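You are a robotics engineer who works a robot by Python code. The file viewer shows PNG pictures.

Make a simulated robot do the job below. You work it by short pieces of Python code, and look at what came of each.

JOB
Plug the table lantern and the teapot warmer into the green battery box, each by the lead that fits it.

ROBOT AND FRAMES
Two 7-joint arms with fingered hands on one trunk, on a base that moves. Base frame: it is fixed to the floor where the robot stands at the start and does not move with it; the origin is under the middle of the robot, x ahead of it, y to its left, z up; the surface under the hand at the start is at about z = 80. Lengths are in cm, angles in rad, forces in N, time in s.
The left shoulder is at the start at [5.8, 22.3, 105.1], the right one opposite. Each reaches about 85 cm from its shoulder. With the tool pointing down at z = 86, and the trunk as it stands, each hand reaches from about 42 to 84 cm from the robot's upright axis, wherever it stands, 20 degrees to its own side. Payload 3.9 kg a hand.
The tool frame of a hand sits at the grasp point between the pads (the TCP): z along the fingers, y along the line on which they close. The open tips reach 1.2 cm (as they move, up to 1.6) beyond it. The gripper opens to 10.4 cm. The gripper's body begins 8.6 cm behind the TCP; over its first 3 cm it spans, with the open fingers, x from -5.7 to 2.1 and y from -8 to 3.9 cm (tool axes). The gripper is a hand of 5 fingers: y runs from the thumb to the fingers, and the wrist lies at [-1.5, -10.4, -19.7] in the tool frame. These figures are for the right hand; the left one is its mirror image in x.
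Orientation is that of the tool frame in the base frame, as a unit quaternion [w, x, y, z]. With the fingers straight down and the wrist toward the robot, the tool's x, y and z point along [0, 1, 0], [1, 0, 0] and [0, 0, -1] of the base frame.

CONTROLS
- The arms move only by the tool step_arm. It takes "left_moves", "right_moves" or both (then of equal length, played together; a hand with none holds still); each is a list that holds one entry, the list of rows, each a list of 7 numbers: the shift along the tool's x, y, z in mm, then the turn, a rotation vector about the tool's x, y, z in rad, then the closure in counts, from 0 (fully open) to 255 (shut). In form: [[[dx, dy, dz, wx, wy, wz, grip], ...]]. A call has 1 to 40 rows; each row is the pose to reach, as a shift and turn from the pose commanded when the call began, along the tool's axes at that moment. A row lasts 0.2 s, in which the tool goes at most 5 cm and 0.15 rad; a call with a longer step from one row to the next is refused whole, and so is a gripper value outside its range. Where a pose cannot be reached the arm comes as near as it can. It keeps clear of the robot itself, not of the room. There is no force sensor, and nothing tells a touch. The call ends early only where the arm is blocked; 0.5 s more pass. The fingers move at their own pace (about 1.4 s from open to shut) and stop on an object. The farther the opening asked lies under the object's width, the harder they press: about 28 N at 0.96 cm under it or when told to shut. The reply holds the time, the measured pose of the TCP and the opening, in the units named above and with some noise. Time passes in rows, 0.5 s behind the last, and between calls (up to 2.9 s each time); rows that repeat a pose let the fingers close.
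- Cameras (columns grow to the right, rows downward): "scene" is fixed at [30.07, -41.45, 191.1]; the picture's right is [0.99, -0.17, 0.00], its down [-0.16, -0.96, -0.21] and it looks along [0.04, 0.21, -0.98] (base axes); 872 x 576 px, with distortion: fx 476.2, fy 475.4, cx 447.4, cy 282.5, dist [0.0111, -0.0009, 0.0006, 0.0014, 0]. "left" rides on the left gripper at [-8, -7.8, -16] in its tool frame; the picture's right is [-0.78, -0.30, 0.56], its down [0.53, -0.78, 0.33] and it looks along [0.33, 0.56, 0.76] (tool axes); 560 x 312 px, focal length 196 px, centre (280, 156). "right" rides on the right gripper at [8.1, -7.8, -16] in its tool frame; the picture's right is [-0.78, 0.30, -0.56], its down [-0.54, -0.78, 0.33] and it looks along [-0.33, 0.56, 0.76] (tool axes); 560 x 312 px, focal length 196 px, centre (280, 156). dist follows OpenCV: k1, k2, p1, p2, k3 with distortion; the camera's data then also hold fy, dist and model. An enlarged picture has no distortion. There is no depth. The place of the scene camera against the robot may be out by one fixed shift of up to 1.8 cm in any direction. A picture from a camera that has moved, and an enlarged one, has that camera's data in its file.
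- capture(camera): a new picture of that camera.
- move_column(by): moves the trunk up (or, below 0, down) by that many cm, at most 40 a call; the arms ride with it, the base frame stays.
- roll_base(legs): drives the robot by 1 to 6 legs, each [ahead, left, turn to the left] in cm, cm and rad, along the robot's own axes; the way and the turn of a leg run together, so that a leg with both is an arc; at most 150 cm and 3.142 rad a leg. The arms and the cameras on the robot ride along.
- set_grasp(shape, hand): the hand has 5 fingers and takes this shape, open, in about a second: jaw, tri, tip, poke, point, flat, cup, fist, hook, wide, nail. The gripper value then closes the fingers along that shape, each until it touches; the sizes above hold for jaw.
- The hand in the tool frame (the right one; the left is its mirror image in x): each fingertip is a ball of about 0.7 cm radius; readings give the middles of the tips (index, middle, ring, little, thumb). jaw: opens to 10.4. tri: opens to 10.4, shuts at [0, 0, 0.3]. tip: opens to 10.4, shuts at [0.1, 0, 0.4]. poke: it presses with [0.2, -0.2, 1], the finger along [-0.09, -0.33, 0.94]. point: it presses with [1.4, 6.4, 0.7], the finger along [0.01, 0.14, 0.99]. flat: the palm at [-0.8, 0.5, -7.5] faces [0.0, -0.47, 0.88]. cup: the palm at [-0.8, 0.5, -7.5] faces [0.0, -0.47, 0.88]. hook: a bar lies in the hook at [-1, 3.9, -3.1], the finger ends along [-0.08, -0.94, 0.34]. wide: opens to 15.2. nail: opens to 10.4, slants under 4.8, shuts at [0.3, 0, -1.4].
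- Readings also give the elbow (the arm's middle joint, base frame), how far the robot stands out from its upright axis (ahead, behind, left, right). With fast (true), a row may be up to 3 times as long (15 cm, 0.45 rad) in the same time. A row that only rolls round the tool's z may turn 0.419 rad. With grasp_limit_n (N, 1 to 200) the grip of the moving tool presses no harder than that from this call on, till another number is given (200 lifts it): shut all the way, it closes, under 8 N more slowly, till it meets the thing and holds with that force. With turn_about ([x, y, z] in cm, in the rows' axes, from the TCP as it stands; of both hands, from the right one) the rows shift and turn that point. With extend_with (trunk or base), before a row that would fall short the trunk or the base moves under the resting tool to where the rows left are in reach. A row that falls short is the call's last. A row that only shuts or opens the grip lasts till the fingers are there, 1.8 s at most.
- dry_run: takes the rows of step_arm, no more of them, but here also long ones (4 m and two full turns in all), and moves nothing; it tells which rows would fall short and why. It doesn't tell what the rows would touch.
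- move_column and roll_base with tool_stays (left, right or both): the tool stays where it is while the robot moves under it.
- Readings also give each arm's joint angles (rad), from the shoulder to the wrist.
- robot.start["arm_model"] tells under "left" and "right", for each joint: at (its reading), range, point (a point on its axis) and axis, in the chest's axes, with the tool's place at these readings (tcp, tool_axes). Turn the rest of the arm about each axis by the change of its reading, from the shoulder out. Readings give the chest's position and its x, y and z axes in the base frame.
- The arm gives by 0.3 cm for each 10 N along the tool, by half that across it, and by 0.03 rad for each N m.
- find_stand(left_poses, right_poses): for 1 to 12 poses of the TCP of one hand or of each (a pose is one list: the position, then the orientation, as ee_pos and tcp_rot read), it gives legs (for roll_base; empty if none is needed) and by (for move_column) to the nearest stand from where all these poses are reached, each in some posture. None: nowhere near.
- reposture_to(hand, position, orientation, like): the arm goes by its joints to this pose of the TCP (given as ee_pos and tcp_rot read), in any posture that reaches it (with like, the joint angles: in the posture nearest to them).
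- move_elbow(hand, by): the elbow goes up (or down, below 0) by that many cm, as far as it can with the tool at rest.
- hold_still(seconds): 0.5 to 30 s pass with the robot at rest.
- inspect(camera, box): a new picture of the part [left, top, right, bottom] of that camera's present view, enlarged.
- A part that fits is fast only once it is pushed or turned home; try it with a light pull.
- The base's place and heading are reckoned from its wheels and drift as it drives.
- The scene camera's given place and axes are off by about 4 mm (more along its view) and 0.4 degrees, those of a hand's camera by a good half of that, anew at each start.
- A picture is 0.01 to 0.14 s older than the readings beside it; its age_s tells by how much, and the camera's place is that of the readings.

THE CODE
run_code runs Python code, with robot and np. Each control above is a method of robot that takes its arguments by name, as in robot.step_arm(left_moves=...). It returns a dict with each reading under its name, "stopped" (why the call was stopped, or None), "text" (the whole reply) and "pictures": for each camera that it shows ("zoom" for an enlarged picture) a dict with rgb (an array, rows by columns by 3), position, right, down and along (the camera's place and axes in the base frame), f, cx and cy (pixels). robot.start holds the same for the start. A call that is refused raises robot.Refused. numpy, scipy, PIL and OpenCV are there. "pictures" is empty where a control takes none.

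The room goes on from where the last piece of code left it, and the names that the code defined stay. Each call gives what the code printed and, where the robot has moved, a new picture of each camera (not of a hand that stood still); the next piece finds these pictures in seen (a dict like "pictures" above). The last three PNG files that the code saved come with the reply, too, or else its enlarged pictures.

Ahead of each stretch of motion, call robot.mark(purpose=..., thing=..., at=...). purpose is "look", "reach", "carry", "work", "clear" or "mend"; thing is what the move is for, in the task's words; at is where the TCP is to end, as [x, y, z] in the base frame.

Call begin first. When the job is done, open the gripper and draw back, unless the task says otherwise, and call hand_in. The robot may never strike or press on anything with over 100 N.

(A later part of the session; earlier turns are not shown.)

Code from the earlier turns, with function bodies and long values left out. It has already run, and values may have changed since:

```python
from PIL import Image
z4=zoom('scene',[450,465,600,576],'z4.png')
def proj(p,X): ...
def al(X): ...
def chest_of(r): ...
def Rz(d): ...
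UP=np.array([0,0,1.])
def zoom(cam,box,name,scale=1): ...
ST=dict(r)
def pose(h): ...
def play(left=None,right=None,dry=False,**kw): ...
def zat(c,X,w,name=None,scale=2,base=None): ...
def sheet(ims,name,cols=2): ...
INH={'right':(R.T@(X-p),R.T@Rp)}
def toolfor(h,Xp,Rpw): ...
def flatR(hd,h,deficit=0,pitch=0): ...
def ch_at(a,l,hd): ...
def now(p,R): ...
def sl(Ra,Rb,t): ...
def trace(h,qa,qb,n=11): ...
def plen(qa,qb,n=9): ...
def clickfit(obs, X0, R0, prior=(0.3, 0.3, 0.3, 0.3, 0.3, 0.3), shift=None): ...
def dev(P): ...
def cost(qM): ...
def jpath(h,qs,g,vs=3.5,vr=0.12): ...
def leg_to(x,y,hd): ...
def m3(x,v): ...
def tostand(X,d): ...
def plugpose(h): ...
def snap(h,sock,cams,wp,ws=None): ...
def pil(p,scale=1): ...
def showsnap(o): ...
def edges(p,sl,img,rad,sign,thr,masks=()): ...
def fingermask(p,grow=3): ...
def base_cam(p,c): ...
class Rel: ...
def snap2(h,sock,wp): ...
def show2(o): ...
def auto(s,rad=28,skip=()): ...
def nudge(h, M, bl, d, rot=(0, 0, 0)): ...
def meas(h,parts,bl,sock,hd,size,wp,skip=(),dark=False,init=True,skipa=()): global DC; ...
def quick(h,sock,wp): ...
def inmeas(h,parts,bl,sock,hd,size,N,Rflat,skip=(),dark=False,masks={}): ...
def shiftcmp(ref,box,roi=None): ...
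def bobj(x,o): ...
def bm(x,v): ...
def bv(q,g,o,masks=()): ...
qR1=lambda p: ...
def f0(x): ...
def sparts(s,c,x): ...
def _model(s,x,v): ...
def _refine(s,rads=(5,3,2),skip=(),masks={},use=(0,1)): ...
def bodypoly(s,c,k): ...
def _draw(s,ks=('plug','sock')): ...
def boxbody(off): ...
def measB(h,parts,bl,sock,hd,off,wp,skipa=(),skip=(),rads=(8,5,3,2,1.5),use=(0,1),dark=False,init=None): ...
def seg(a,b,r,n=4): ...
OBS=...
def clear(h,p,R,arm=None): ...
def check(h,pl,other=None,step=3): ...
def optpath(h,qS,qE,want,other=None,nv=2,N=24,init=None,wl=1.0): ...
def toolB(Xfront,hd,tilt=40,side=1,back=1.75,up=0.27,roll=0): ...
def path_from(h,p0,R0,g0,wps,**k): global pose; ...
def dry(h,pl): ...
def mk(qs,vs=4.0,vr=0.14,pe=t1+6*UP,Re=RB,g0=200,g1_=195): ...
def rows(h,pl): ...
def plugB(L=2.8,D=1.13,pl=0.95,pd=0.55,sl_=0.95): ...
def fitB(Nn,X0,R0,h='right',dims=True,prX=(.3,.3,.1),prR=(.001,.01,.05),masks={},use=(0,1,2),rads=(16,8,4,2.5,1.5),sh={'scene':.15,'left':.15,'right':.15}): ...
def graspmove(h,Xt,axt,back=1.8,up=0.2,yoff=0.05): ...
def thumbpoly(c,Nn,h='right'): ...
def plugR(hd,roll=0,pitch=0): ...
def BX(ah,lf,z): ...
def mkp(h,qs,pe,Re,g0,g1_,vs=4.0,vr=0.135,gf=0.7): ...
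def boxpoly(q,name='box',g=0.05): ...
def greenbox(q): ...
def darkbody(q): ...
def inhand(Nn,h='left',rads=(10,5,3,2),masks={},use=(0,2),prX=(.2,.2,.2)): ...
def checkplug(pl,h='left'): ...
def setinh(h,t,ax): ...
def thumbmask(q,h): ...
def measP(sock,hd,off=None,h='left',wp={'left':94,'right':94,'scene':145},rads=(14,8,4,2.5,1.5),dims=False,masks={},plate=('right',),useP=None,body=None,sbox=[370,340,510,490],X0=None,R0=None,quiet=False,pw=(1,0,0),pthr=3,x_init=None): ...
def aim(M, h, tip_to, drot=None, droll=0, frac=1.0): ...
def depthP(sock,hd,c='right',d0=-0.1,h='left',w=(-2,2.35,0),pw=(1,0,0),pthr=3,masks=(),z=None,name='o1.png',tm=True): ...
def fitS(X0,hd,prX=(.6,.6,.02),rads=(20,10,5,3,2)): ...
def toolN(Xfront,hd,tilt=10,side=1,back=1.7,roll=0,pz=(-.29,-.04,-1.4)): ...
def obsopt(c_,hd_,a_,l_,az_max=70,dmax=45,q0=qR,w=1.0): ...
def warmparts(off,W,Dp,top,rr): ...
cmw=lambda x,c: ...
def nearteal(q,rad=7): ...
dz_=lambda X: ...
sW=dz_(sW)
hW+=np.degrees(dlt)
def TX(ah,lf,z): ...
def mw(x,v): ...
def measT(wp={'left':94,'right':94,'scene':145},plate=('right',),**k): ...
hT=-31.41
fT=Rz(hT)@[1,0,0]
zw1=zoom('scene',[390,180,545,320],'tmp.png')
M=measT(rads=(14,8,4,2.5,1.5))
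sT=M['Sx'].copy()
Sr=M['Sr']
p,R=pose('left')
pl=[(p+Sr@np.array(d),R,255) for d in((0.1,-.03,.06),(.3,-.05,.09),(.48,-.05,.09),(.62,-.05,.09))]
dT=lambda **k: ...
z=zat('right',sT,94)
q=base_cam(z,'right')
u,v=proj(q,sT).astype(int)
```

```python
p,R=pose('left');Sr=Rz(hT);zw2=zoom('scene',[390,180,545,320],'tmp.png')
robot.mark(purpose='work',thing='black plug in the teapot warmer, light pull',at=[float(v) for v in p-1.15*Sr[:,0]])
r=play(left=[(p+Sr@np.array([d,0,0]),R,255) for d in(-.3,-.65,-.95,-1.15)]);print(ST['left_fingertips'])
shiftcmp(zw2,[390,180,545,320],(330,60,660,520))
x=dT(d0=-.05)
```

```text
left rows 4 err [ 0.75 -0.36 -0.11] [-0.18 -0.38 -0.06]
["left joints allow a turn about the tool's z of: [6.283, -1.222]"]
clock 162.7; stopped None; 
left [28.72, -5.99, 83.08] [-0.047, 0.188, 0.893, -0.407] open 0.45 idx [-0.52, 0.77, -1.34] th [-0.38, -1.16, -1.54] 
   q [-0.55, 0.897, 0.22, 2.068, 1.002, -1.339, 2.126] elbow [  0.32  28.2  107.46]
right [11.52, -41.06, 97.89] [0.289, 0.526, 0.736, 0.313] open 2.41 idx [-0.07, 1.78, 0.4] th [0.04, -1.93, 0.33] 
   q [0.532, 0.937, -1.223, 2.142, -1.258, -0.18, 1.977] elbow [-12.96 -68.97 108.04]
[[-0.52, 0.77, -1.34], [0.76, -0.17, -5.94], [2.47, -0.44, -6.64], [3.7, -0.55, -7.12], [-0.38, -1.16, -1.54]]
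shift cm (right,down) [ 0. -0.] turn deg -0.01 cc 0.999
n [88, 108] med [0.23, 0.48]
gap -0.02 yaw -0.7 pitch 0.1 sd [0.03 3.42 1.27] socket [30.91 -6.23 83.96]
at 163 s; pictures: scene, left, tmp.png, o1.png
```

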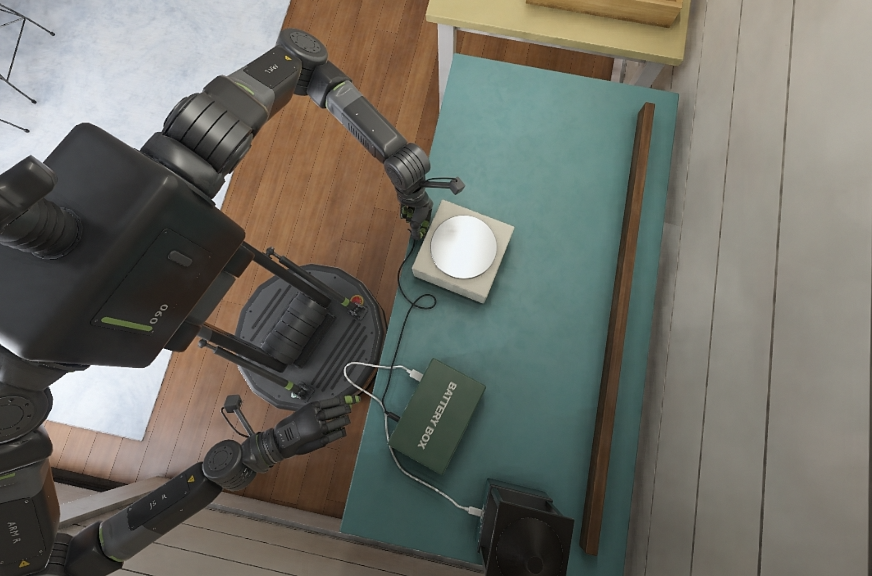

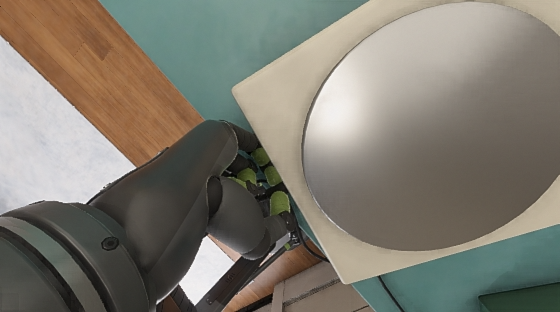

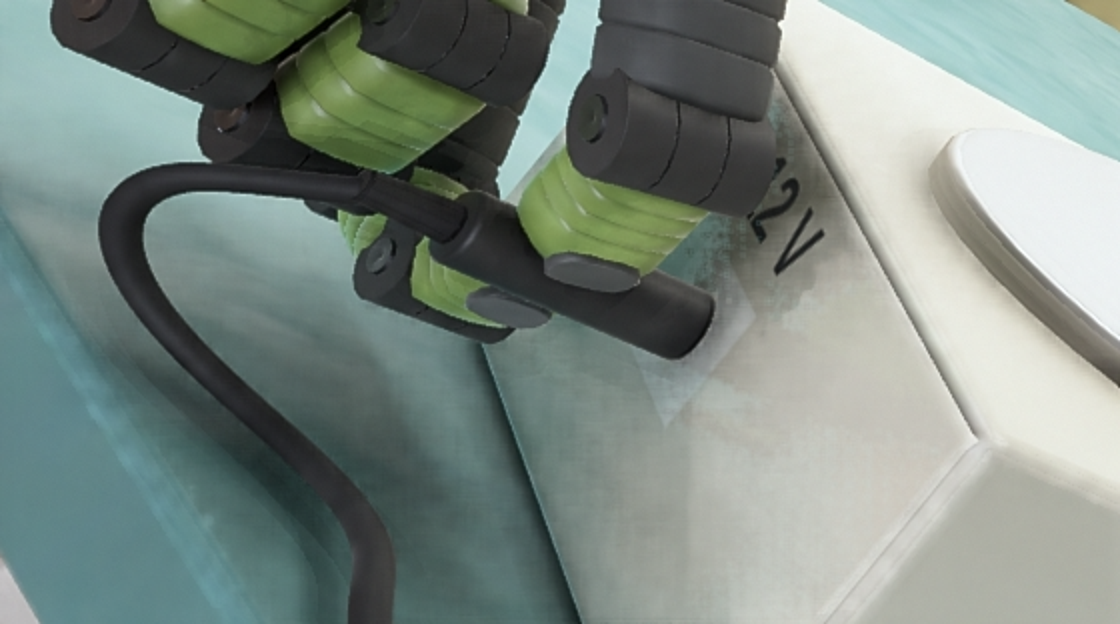

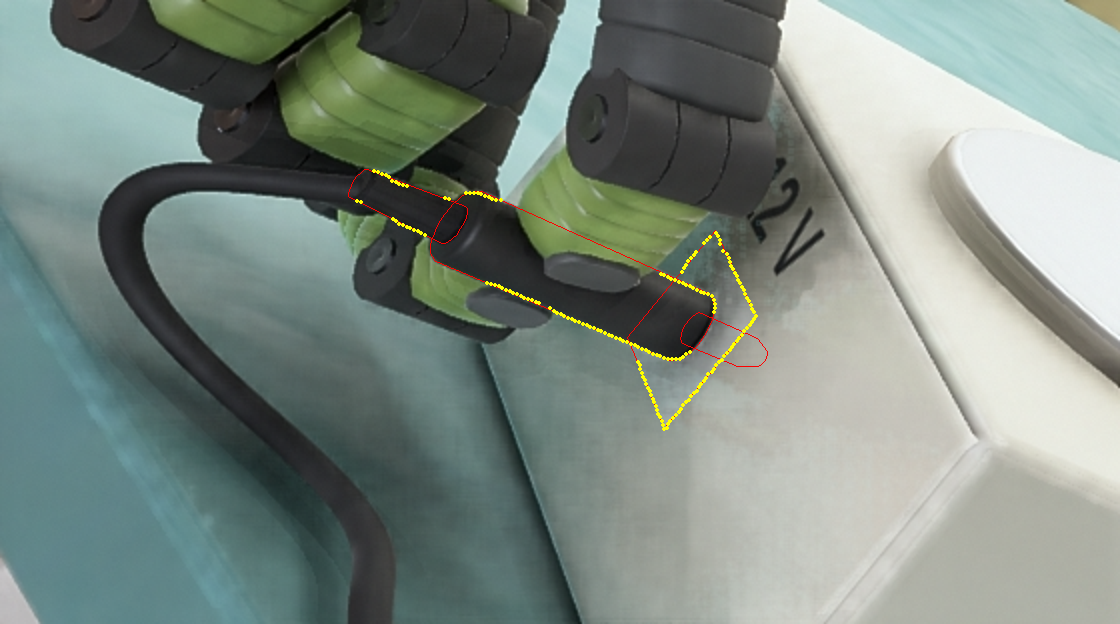

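```python
ch=chest_of(ST);pL,RL=pose('left');zt=RL[:,2];e1=pL+0.4*fT
pF=TX(-9,12,97)
plL=[(pL+0.2*fT,RL,255),(e1,RL,255),(e1,RL,172)]+path_from('left',e1,RL,172,[(e1-2.2*zt+0.3*UP-0.3*fT,RL),(e1-7*zt+1.0*UP-2.2*fT,RL,160),(pF,RL,40)],vs=2.6)
pR,RR=pose('right');n=len(plL);plR=[(pR,RR,200)]*4+[(pR,RR,200-160*(k+1)/(n-4)) for k in range(n-4)]
check('left',plL,step=3);t=dry('left',plL);print(t)
for p_,R_,g in plL[2:8]: print(Rz(-hT)@(p_-e1),g)
if t.startswith('every'):
    robot.mark(purpose='clear',thing='black plug in the teapot warmer',at=[float(v) for v in pF])
    r=play(left=plL,right=plR)
    x=dT(d0=-.02,tm=False,name='o1.png')
    x=depthP(sW,hW,d0=0,tm=False,name='o2.png')
    zs=zoom('scene',[320,180,600,540],'s.png')
```

```text
0 [29.  5. 83.] [-0.53  0.9   0.2   2.06  0.99 -1.34  2.13] 0.0 elbow [  1.  28. 107.]
   3 [29.  5. 84.] [-0.54  0.9   0.23  2.07  1.01 -1.35  2.12] 0.0 elbow [  1.  28. 107.]
   6 [27. 10. 88.] [-0.73  0.83  0.58  2.15  1.12 -1.48  1.99] 0.0 elbow [ -4.  29. 109.]
   9 [25. 15. 93.] [-0.81  0.75  0.9   2.17  1.25 -1.67  1.83] 0.0 elbow [ -7.  29. 109.]
   12 [24. 19. 97.] [-0.85  0.74  1.08  2.14  1.34 -1.77  1.74] 0.0 elbow [ -8.  29. 110.]
left {'box': (26.5, 2), 'warm': (0.2, 2), 'lant': (53.5, 1), 'table': (1.2, 0), 'rail': (41.1, 1), 'wall': (88.8, 2), 'wplug': (28.2, 2)} other hand 99
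every row is in reach
[0. 0. 0.] 172
[-0.14  0.42  0.46] 172.0
[-0.7   1.65  1.81] 171.84397882293734
[-1.85  3.15  3.51] 166.64608241418196
[-3.08  4.66  5.18] 161.44818600542655
[-4.07  6.25  6.89] 141.66497614077485
left rows 13 err [-0.15 -0.06  0.27] [0.03 0.15 0.06]
right rows 13 err [-0.07  0.09  0.01] [ 0.11 -0.27  0.05]
["left joints allow a turn about the tool's z of: [4.189, -1.745]", "right joints allow a turn about the tool's z of: [2.443, 0.0]"]
clock 166.8; stopped None; 
left [29.1, 8.59, 97.27] [-0.048, 0.187, 0.893, -0.407] open 8.57 idx [0.02, 5.11, 0.39] th [0.02, -5.17, 0.3] 
   q [-0.916, 0.773, 1.107, 2.133, 1.381, -1.728, 1.751] elbow [ -7.81  29.17 111.18]
right [11.45, -40.97, 97.9] [0.29, 0.525, 0.735, 0.315] open 8.53 idx [0.02, 5.08, 0.4] th [0.0, -5.26, 0.27] 
   q [0.539, 0.939, -1.229, 2.142, -1.25, -0.182, 1.972] elbow [-12.34 -68.9  107.93]
n [78, 199] med [0.25, 0.03]
gap -0.01 yaw -0.0 pitch 1.0 sd [0.03 2.51 0.95] socket [30.65 -6.3  84.14]
n [189, 154] med [0.23, 0.26]
gap 0.00 yaw -1.3 pitch 1.4 sd [0.03 0.34 0.54] socket [ 18.93 -46.19  84.27]
at 167 s; pictures: scene, right, left, tmp.png, o2.png, s.png
```

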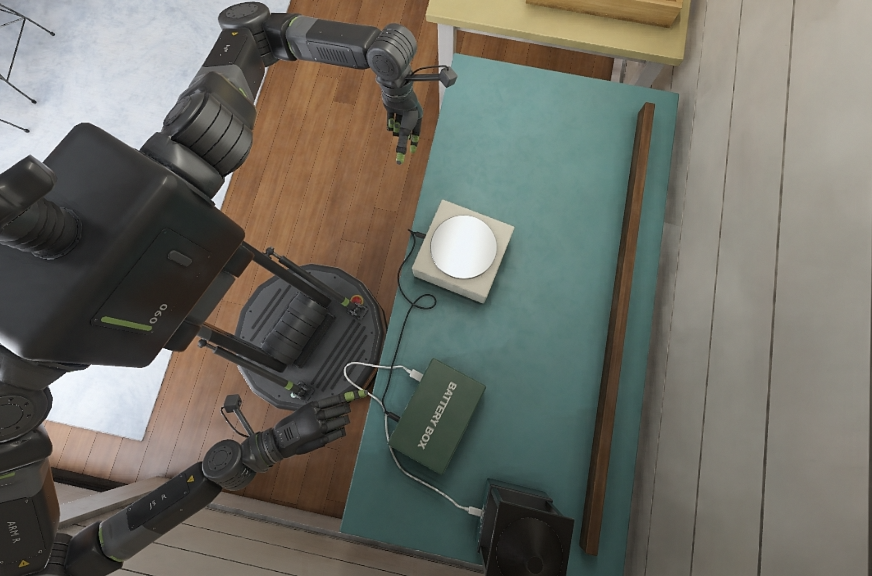

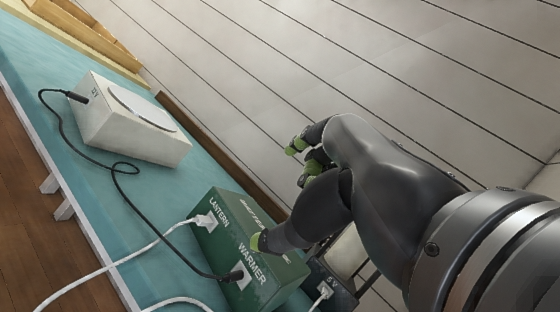

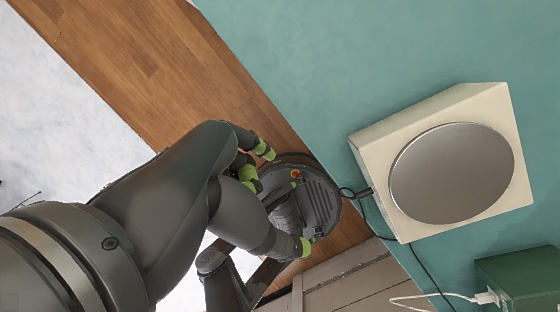

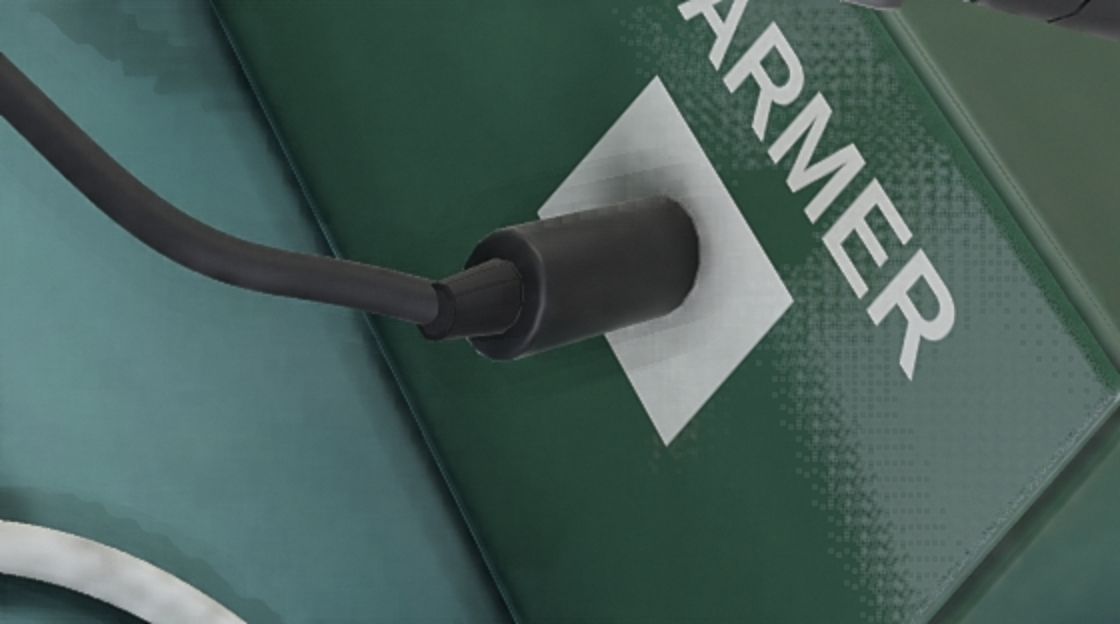

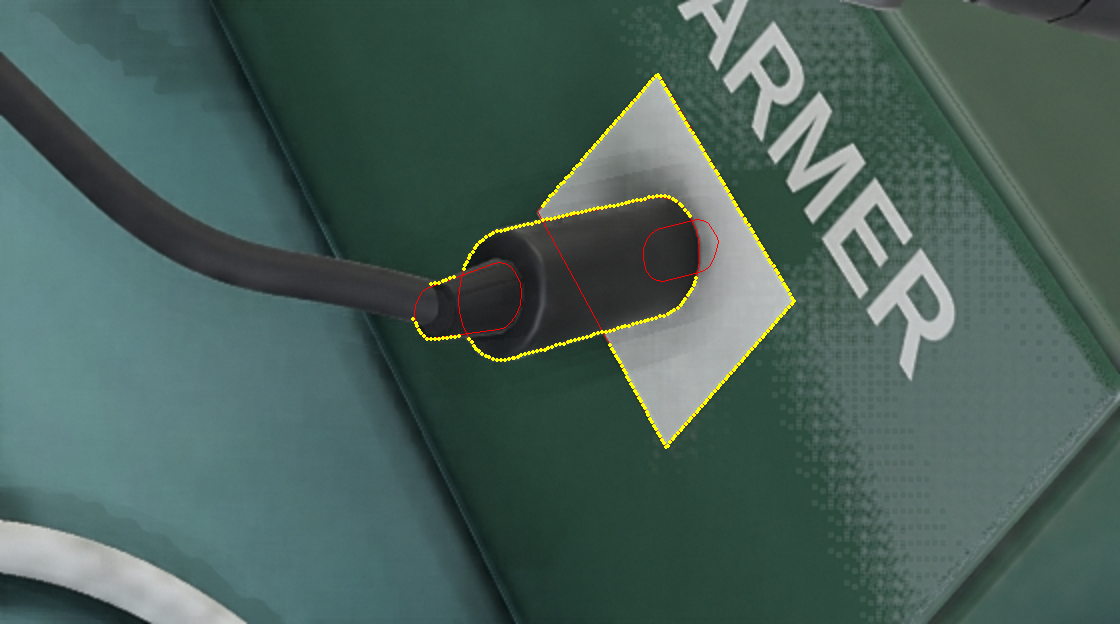

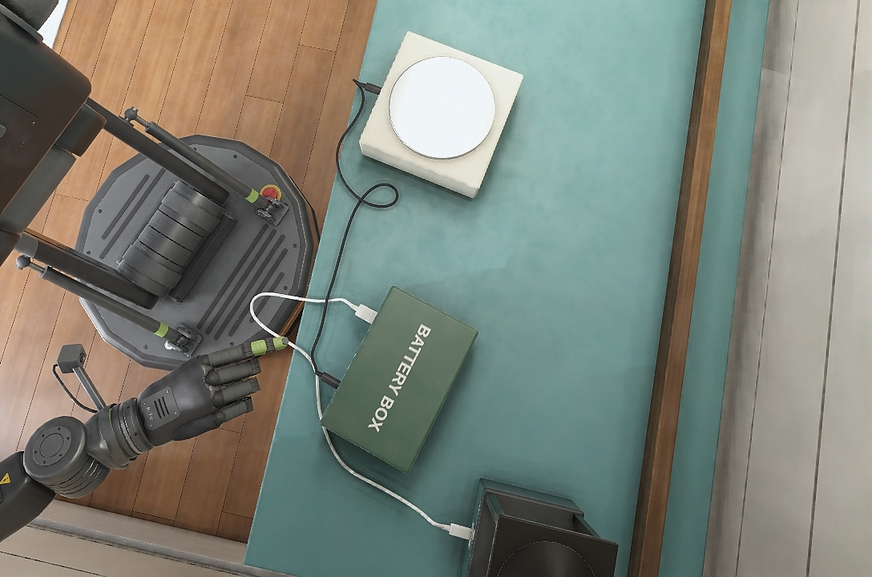

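```python
sA=sW+Rz(hW)@[0,10,0];sL=dz_([32.6,-67.37,84.03])
ims=[Image.fromarray(zat('right',X,94)['rgb']) for X in(sA,sL,sT,sW)]
sheet(ims,'r.png',2)
zoom('scene',[420,465,565,561],'s.png')
shiftcmp(z4,[450,465,600,576],(215,60,700,420))
for h in('left','right'):
    p,R=pose(h);F=p+np.array(ST[h+'_fingertips'])@R.T
    print(h,[al(f).round() for f in F[[0,4]]],{n:round(float(np.linalg.norm(np.maximum(np.abs((F-c)@Ro)-hh,0),axis=1).min()),1) for n,(c,Ro,hh) in OBS.items()},'to black plugs',[round(float(np.linalg.norm(F-(X-Rz(hd)@[2,0,0]),axis=1).min()),1) for X,hd in((sW,hW),(sT,hT))])
Image.open('r.png').save('r2.png');Image.open('s.png').save('s2.png')
```

```text
shift cm (right,down) [0.6  0.05] turn deg 0.3 cc 0.986
left [array([24., 22., 93.]), array([ 24.,  15., 101.])] {'box': 41.4, 'warm': 11.7, 'lant': 66.6, 'table': 13.3, 'rail': 53.4, 'wall': 100.6, 'wplug': 43.8} to black plugs [53.9, 19.1]
right [array([ 28., -32., 102.]), array([ 23., -36.,  94.])] {'box': 12.0, 'warm': 30.9, 'lant': 29.7, 'table': 14.1, 'rail': 52.3, 'wall': 45.9, 'wplug': 16.8} to black plugs [13.4, 41.1]
at 167 s; pictures: tmp.png, r2.png, s2.png
```

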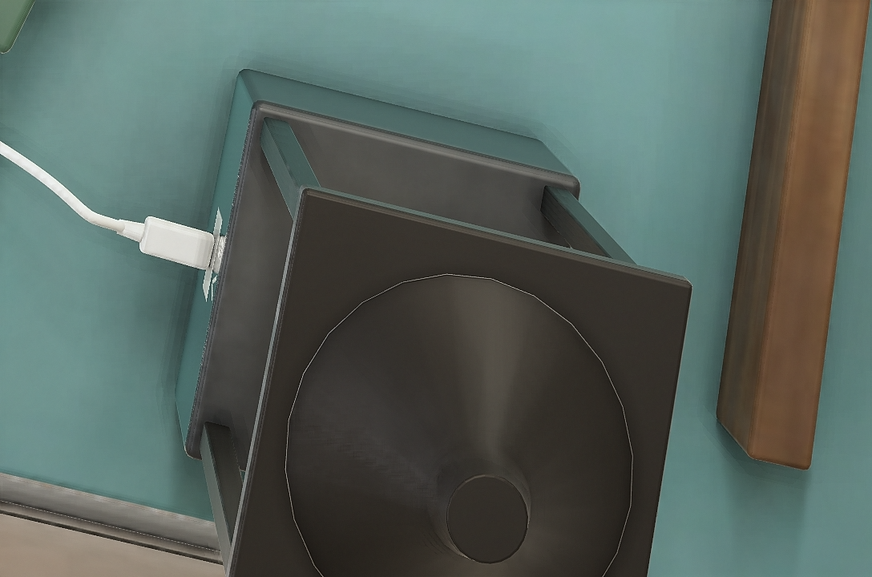

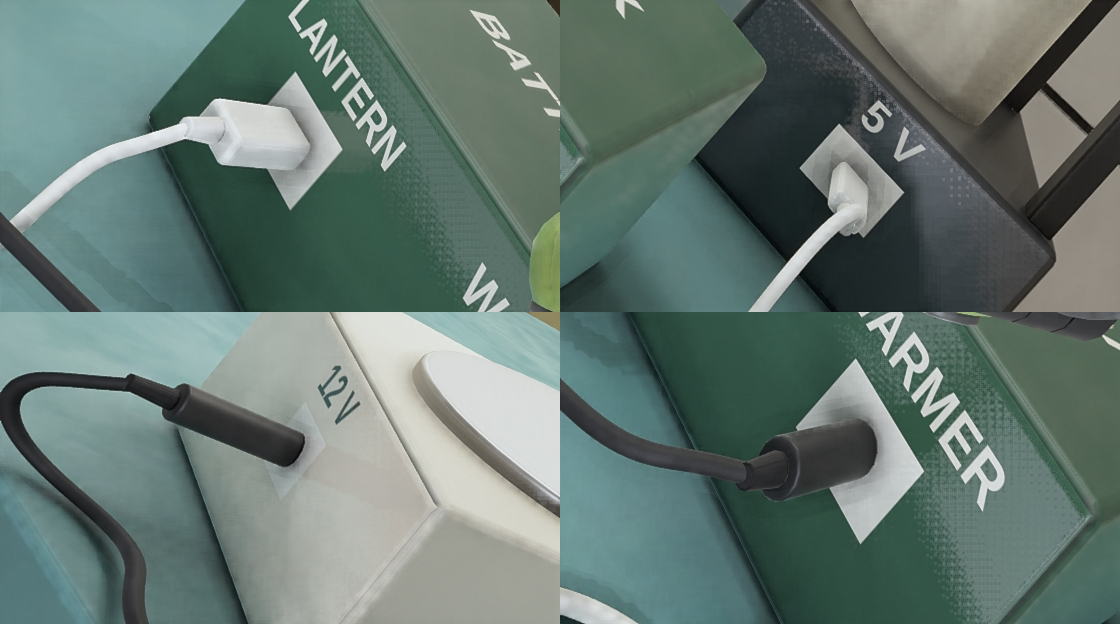

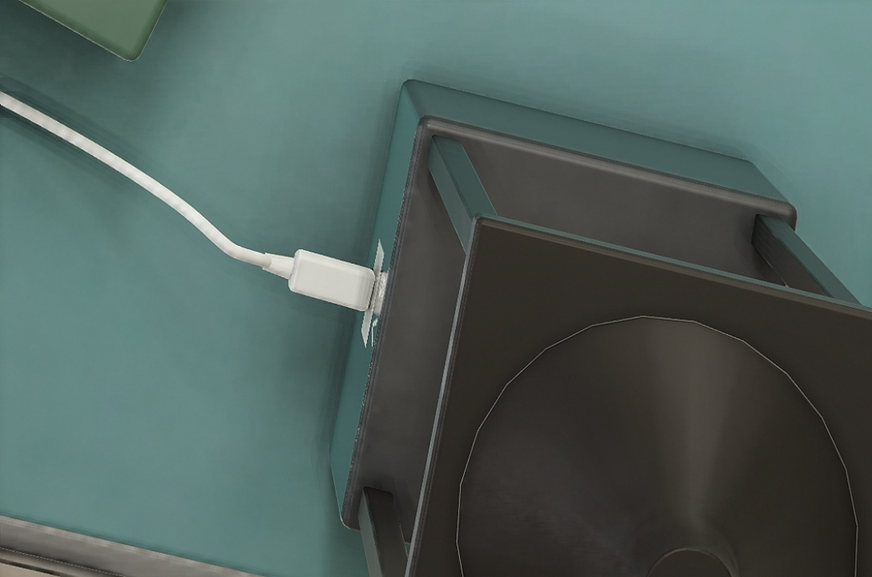

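Request:
hand_in()

```text
Handed in.
```

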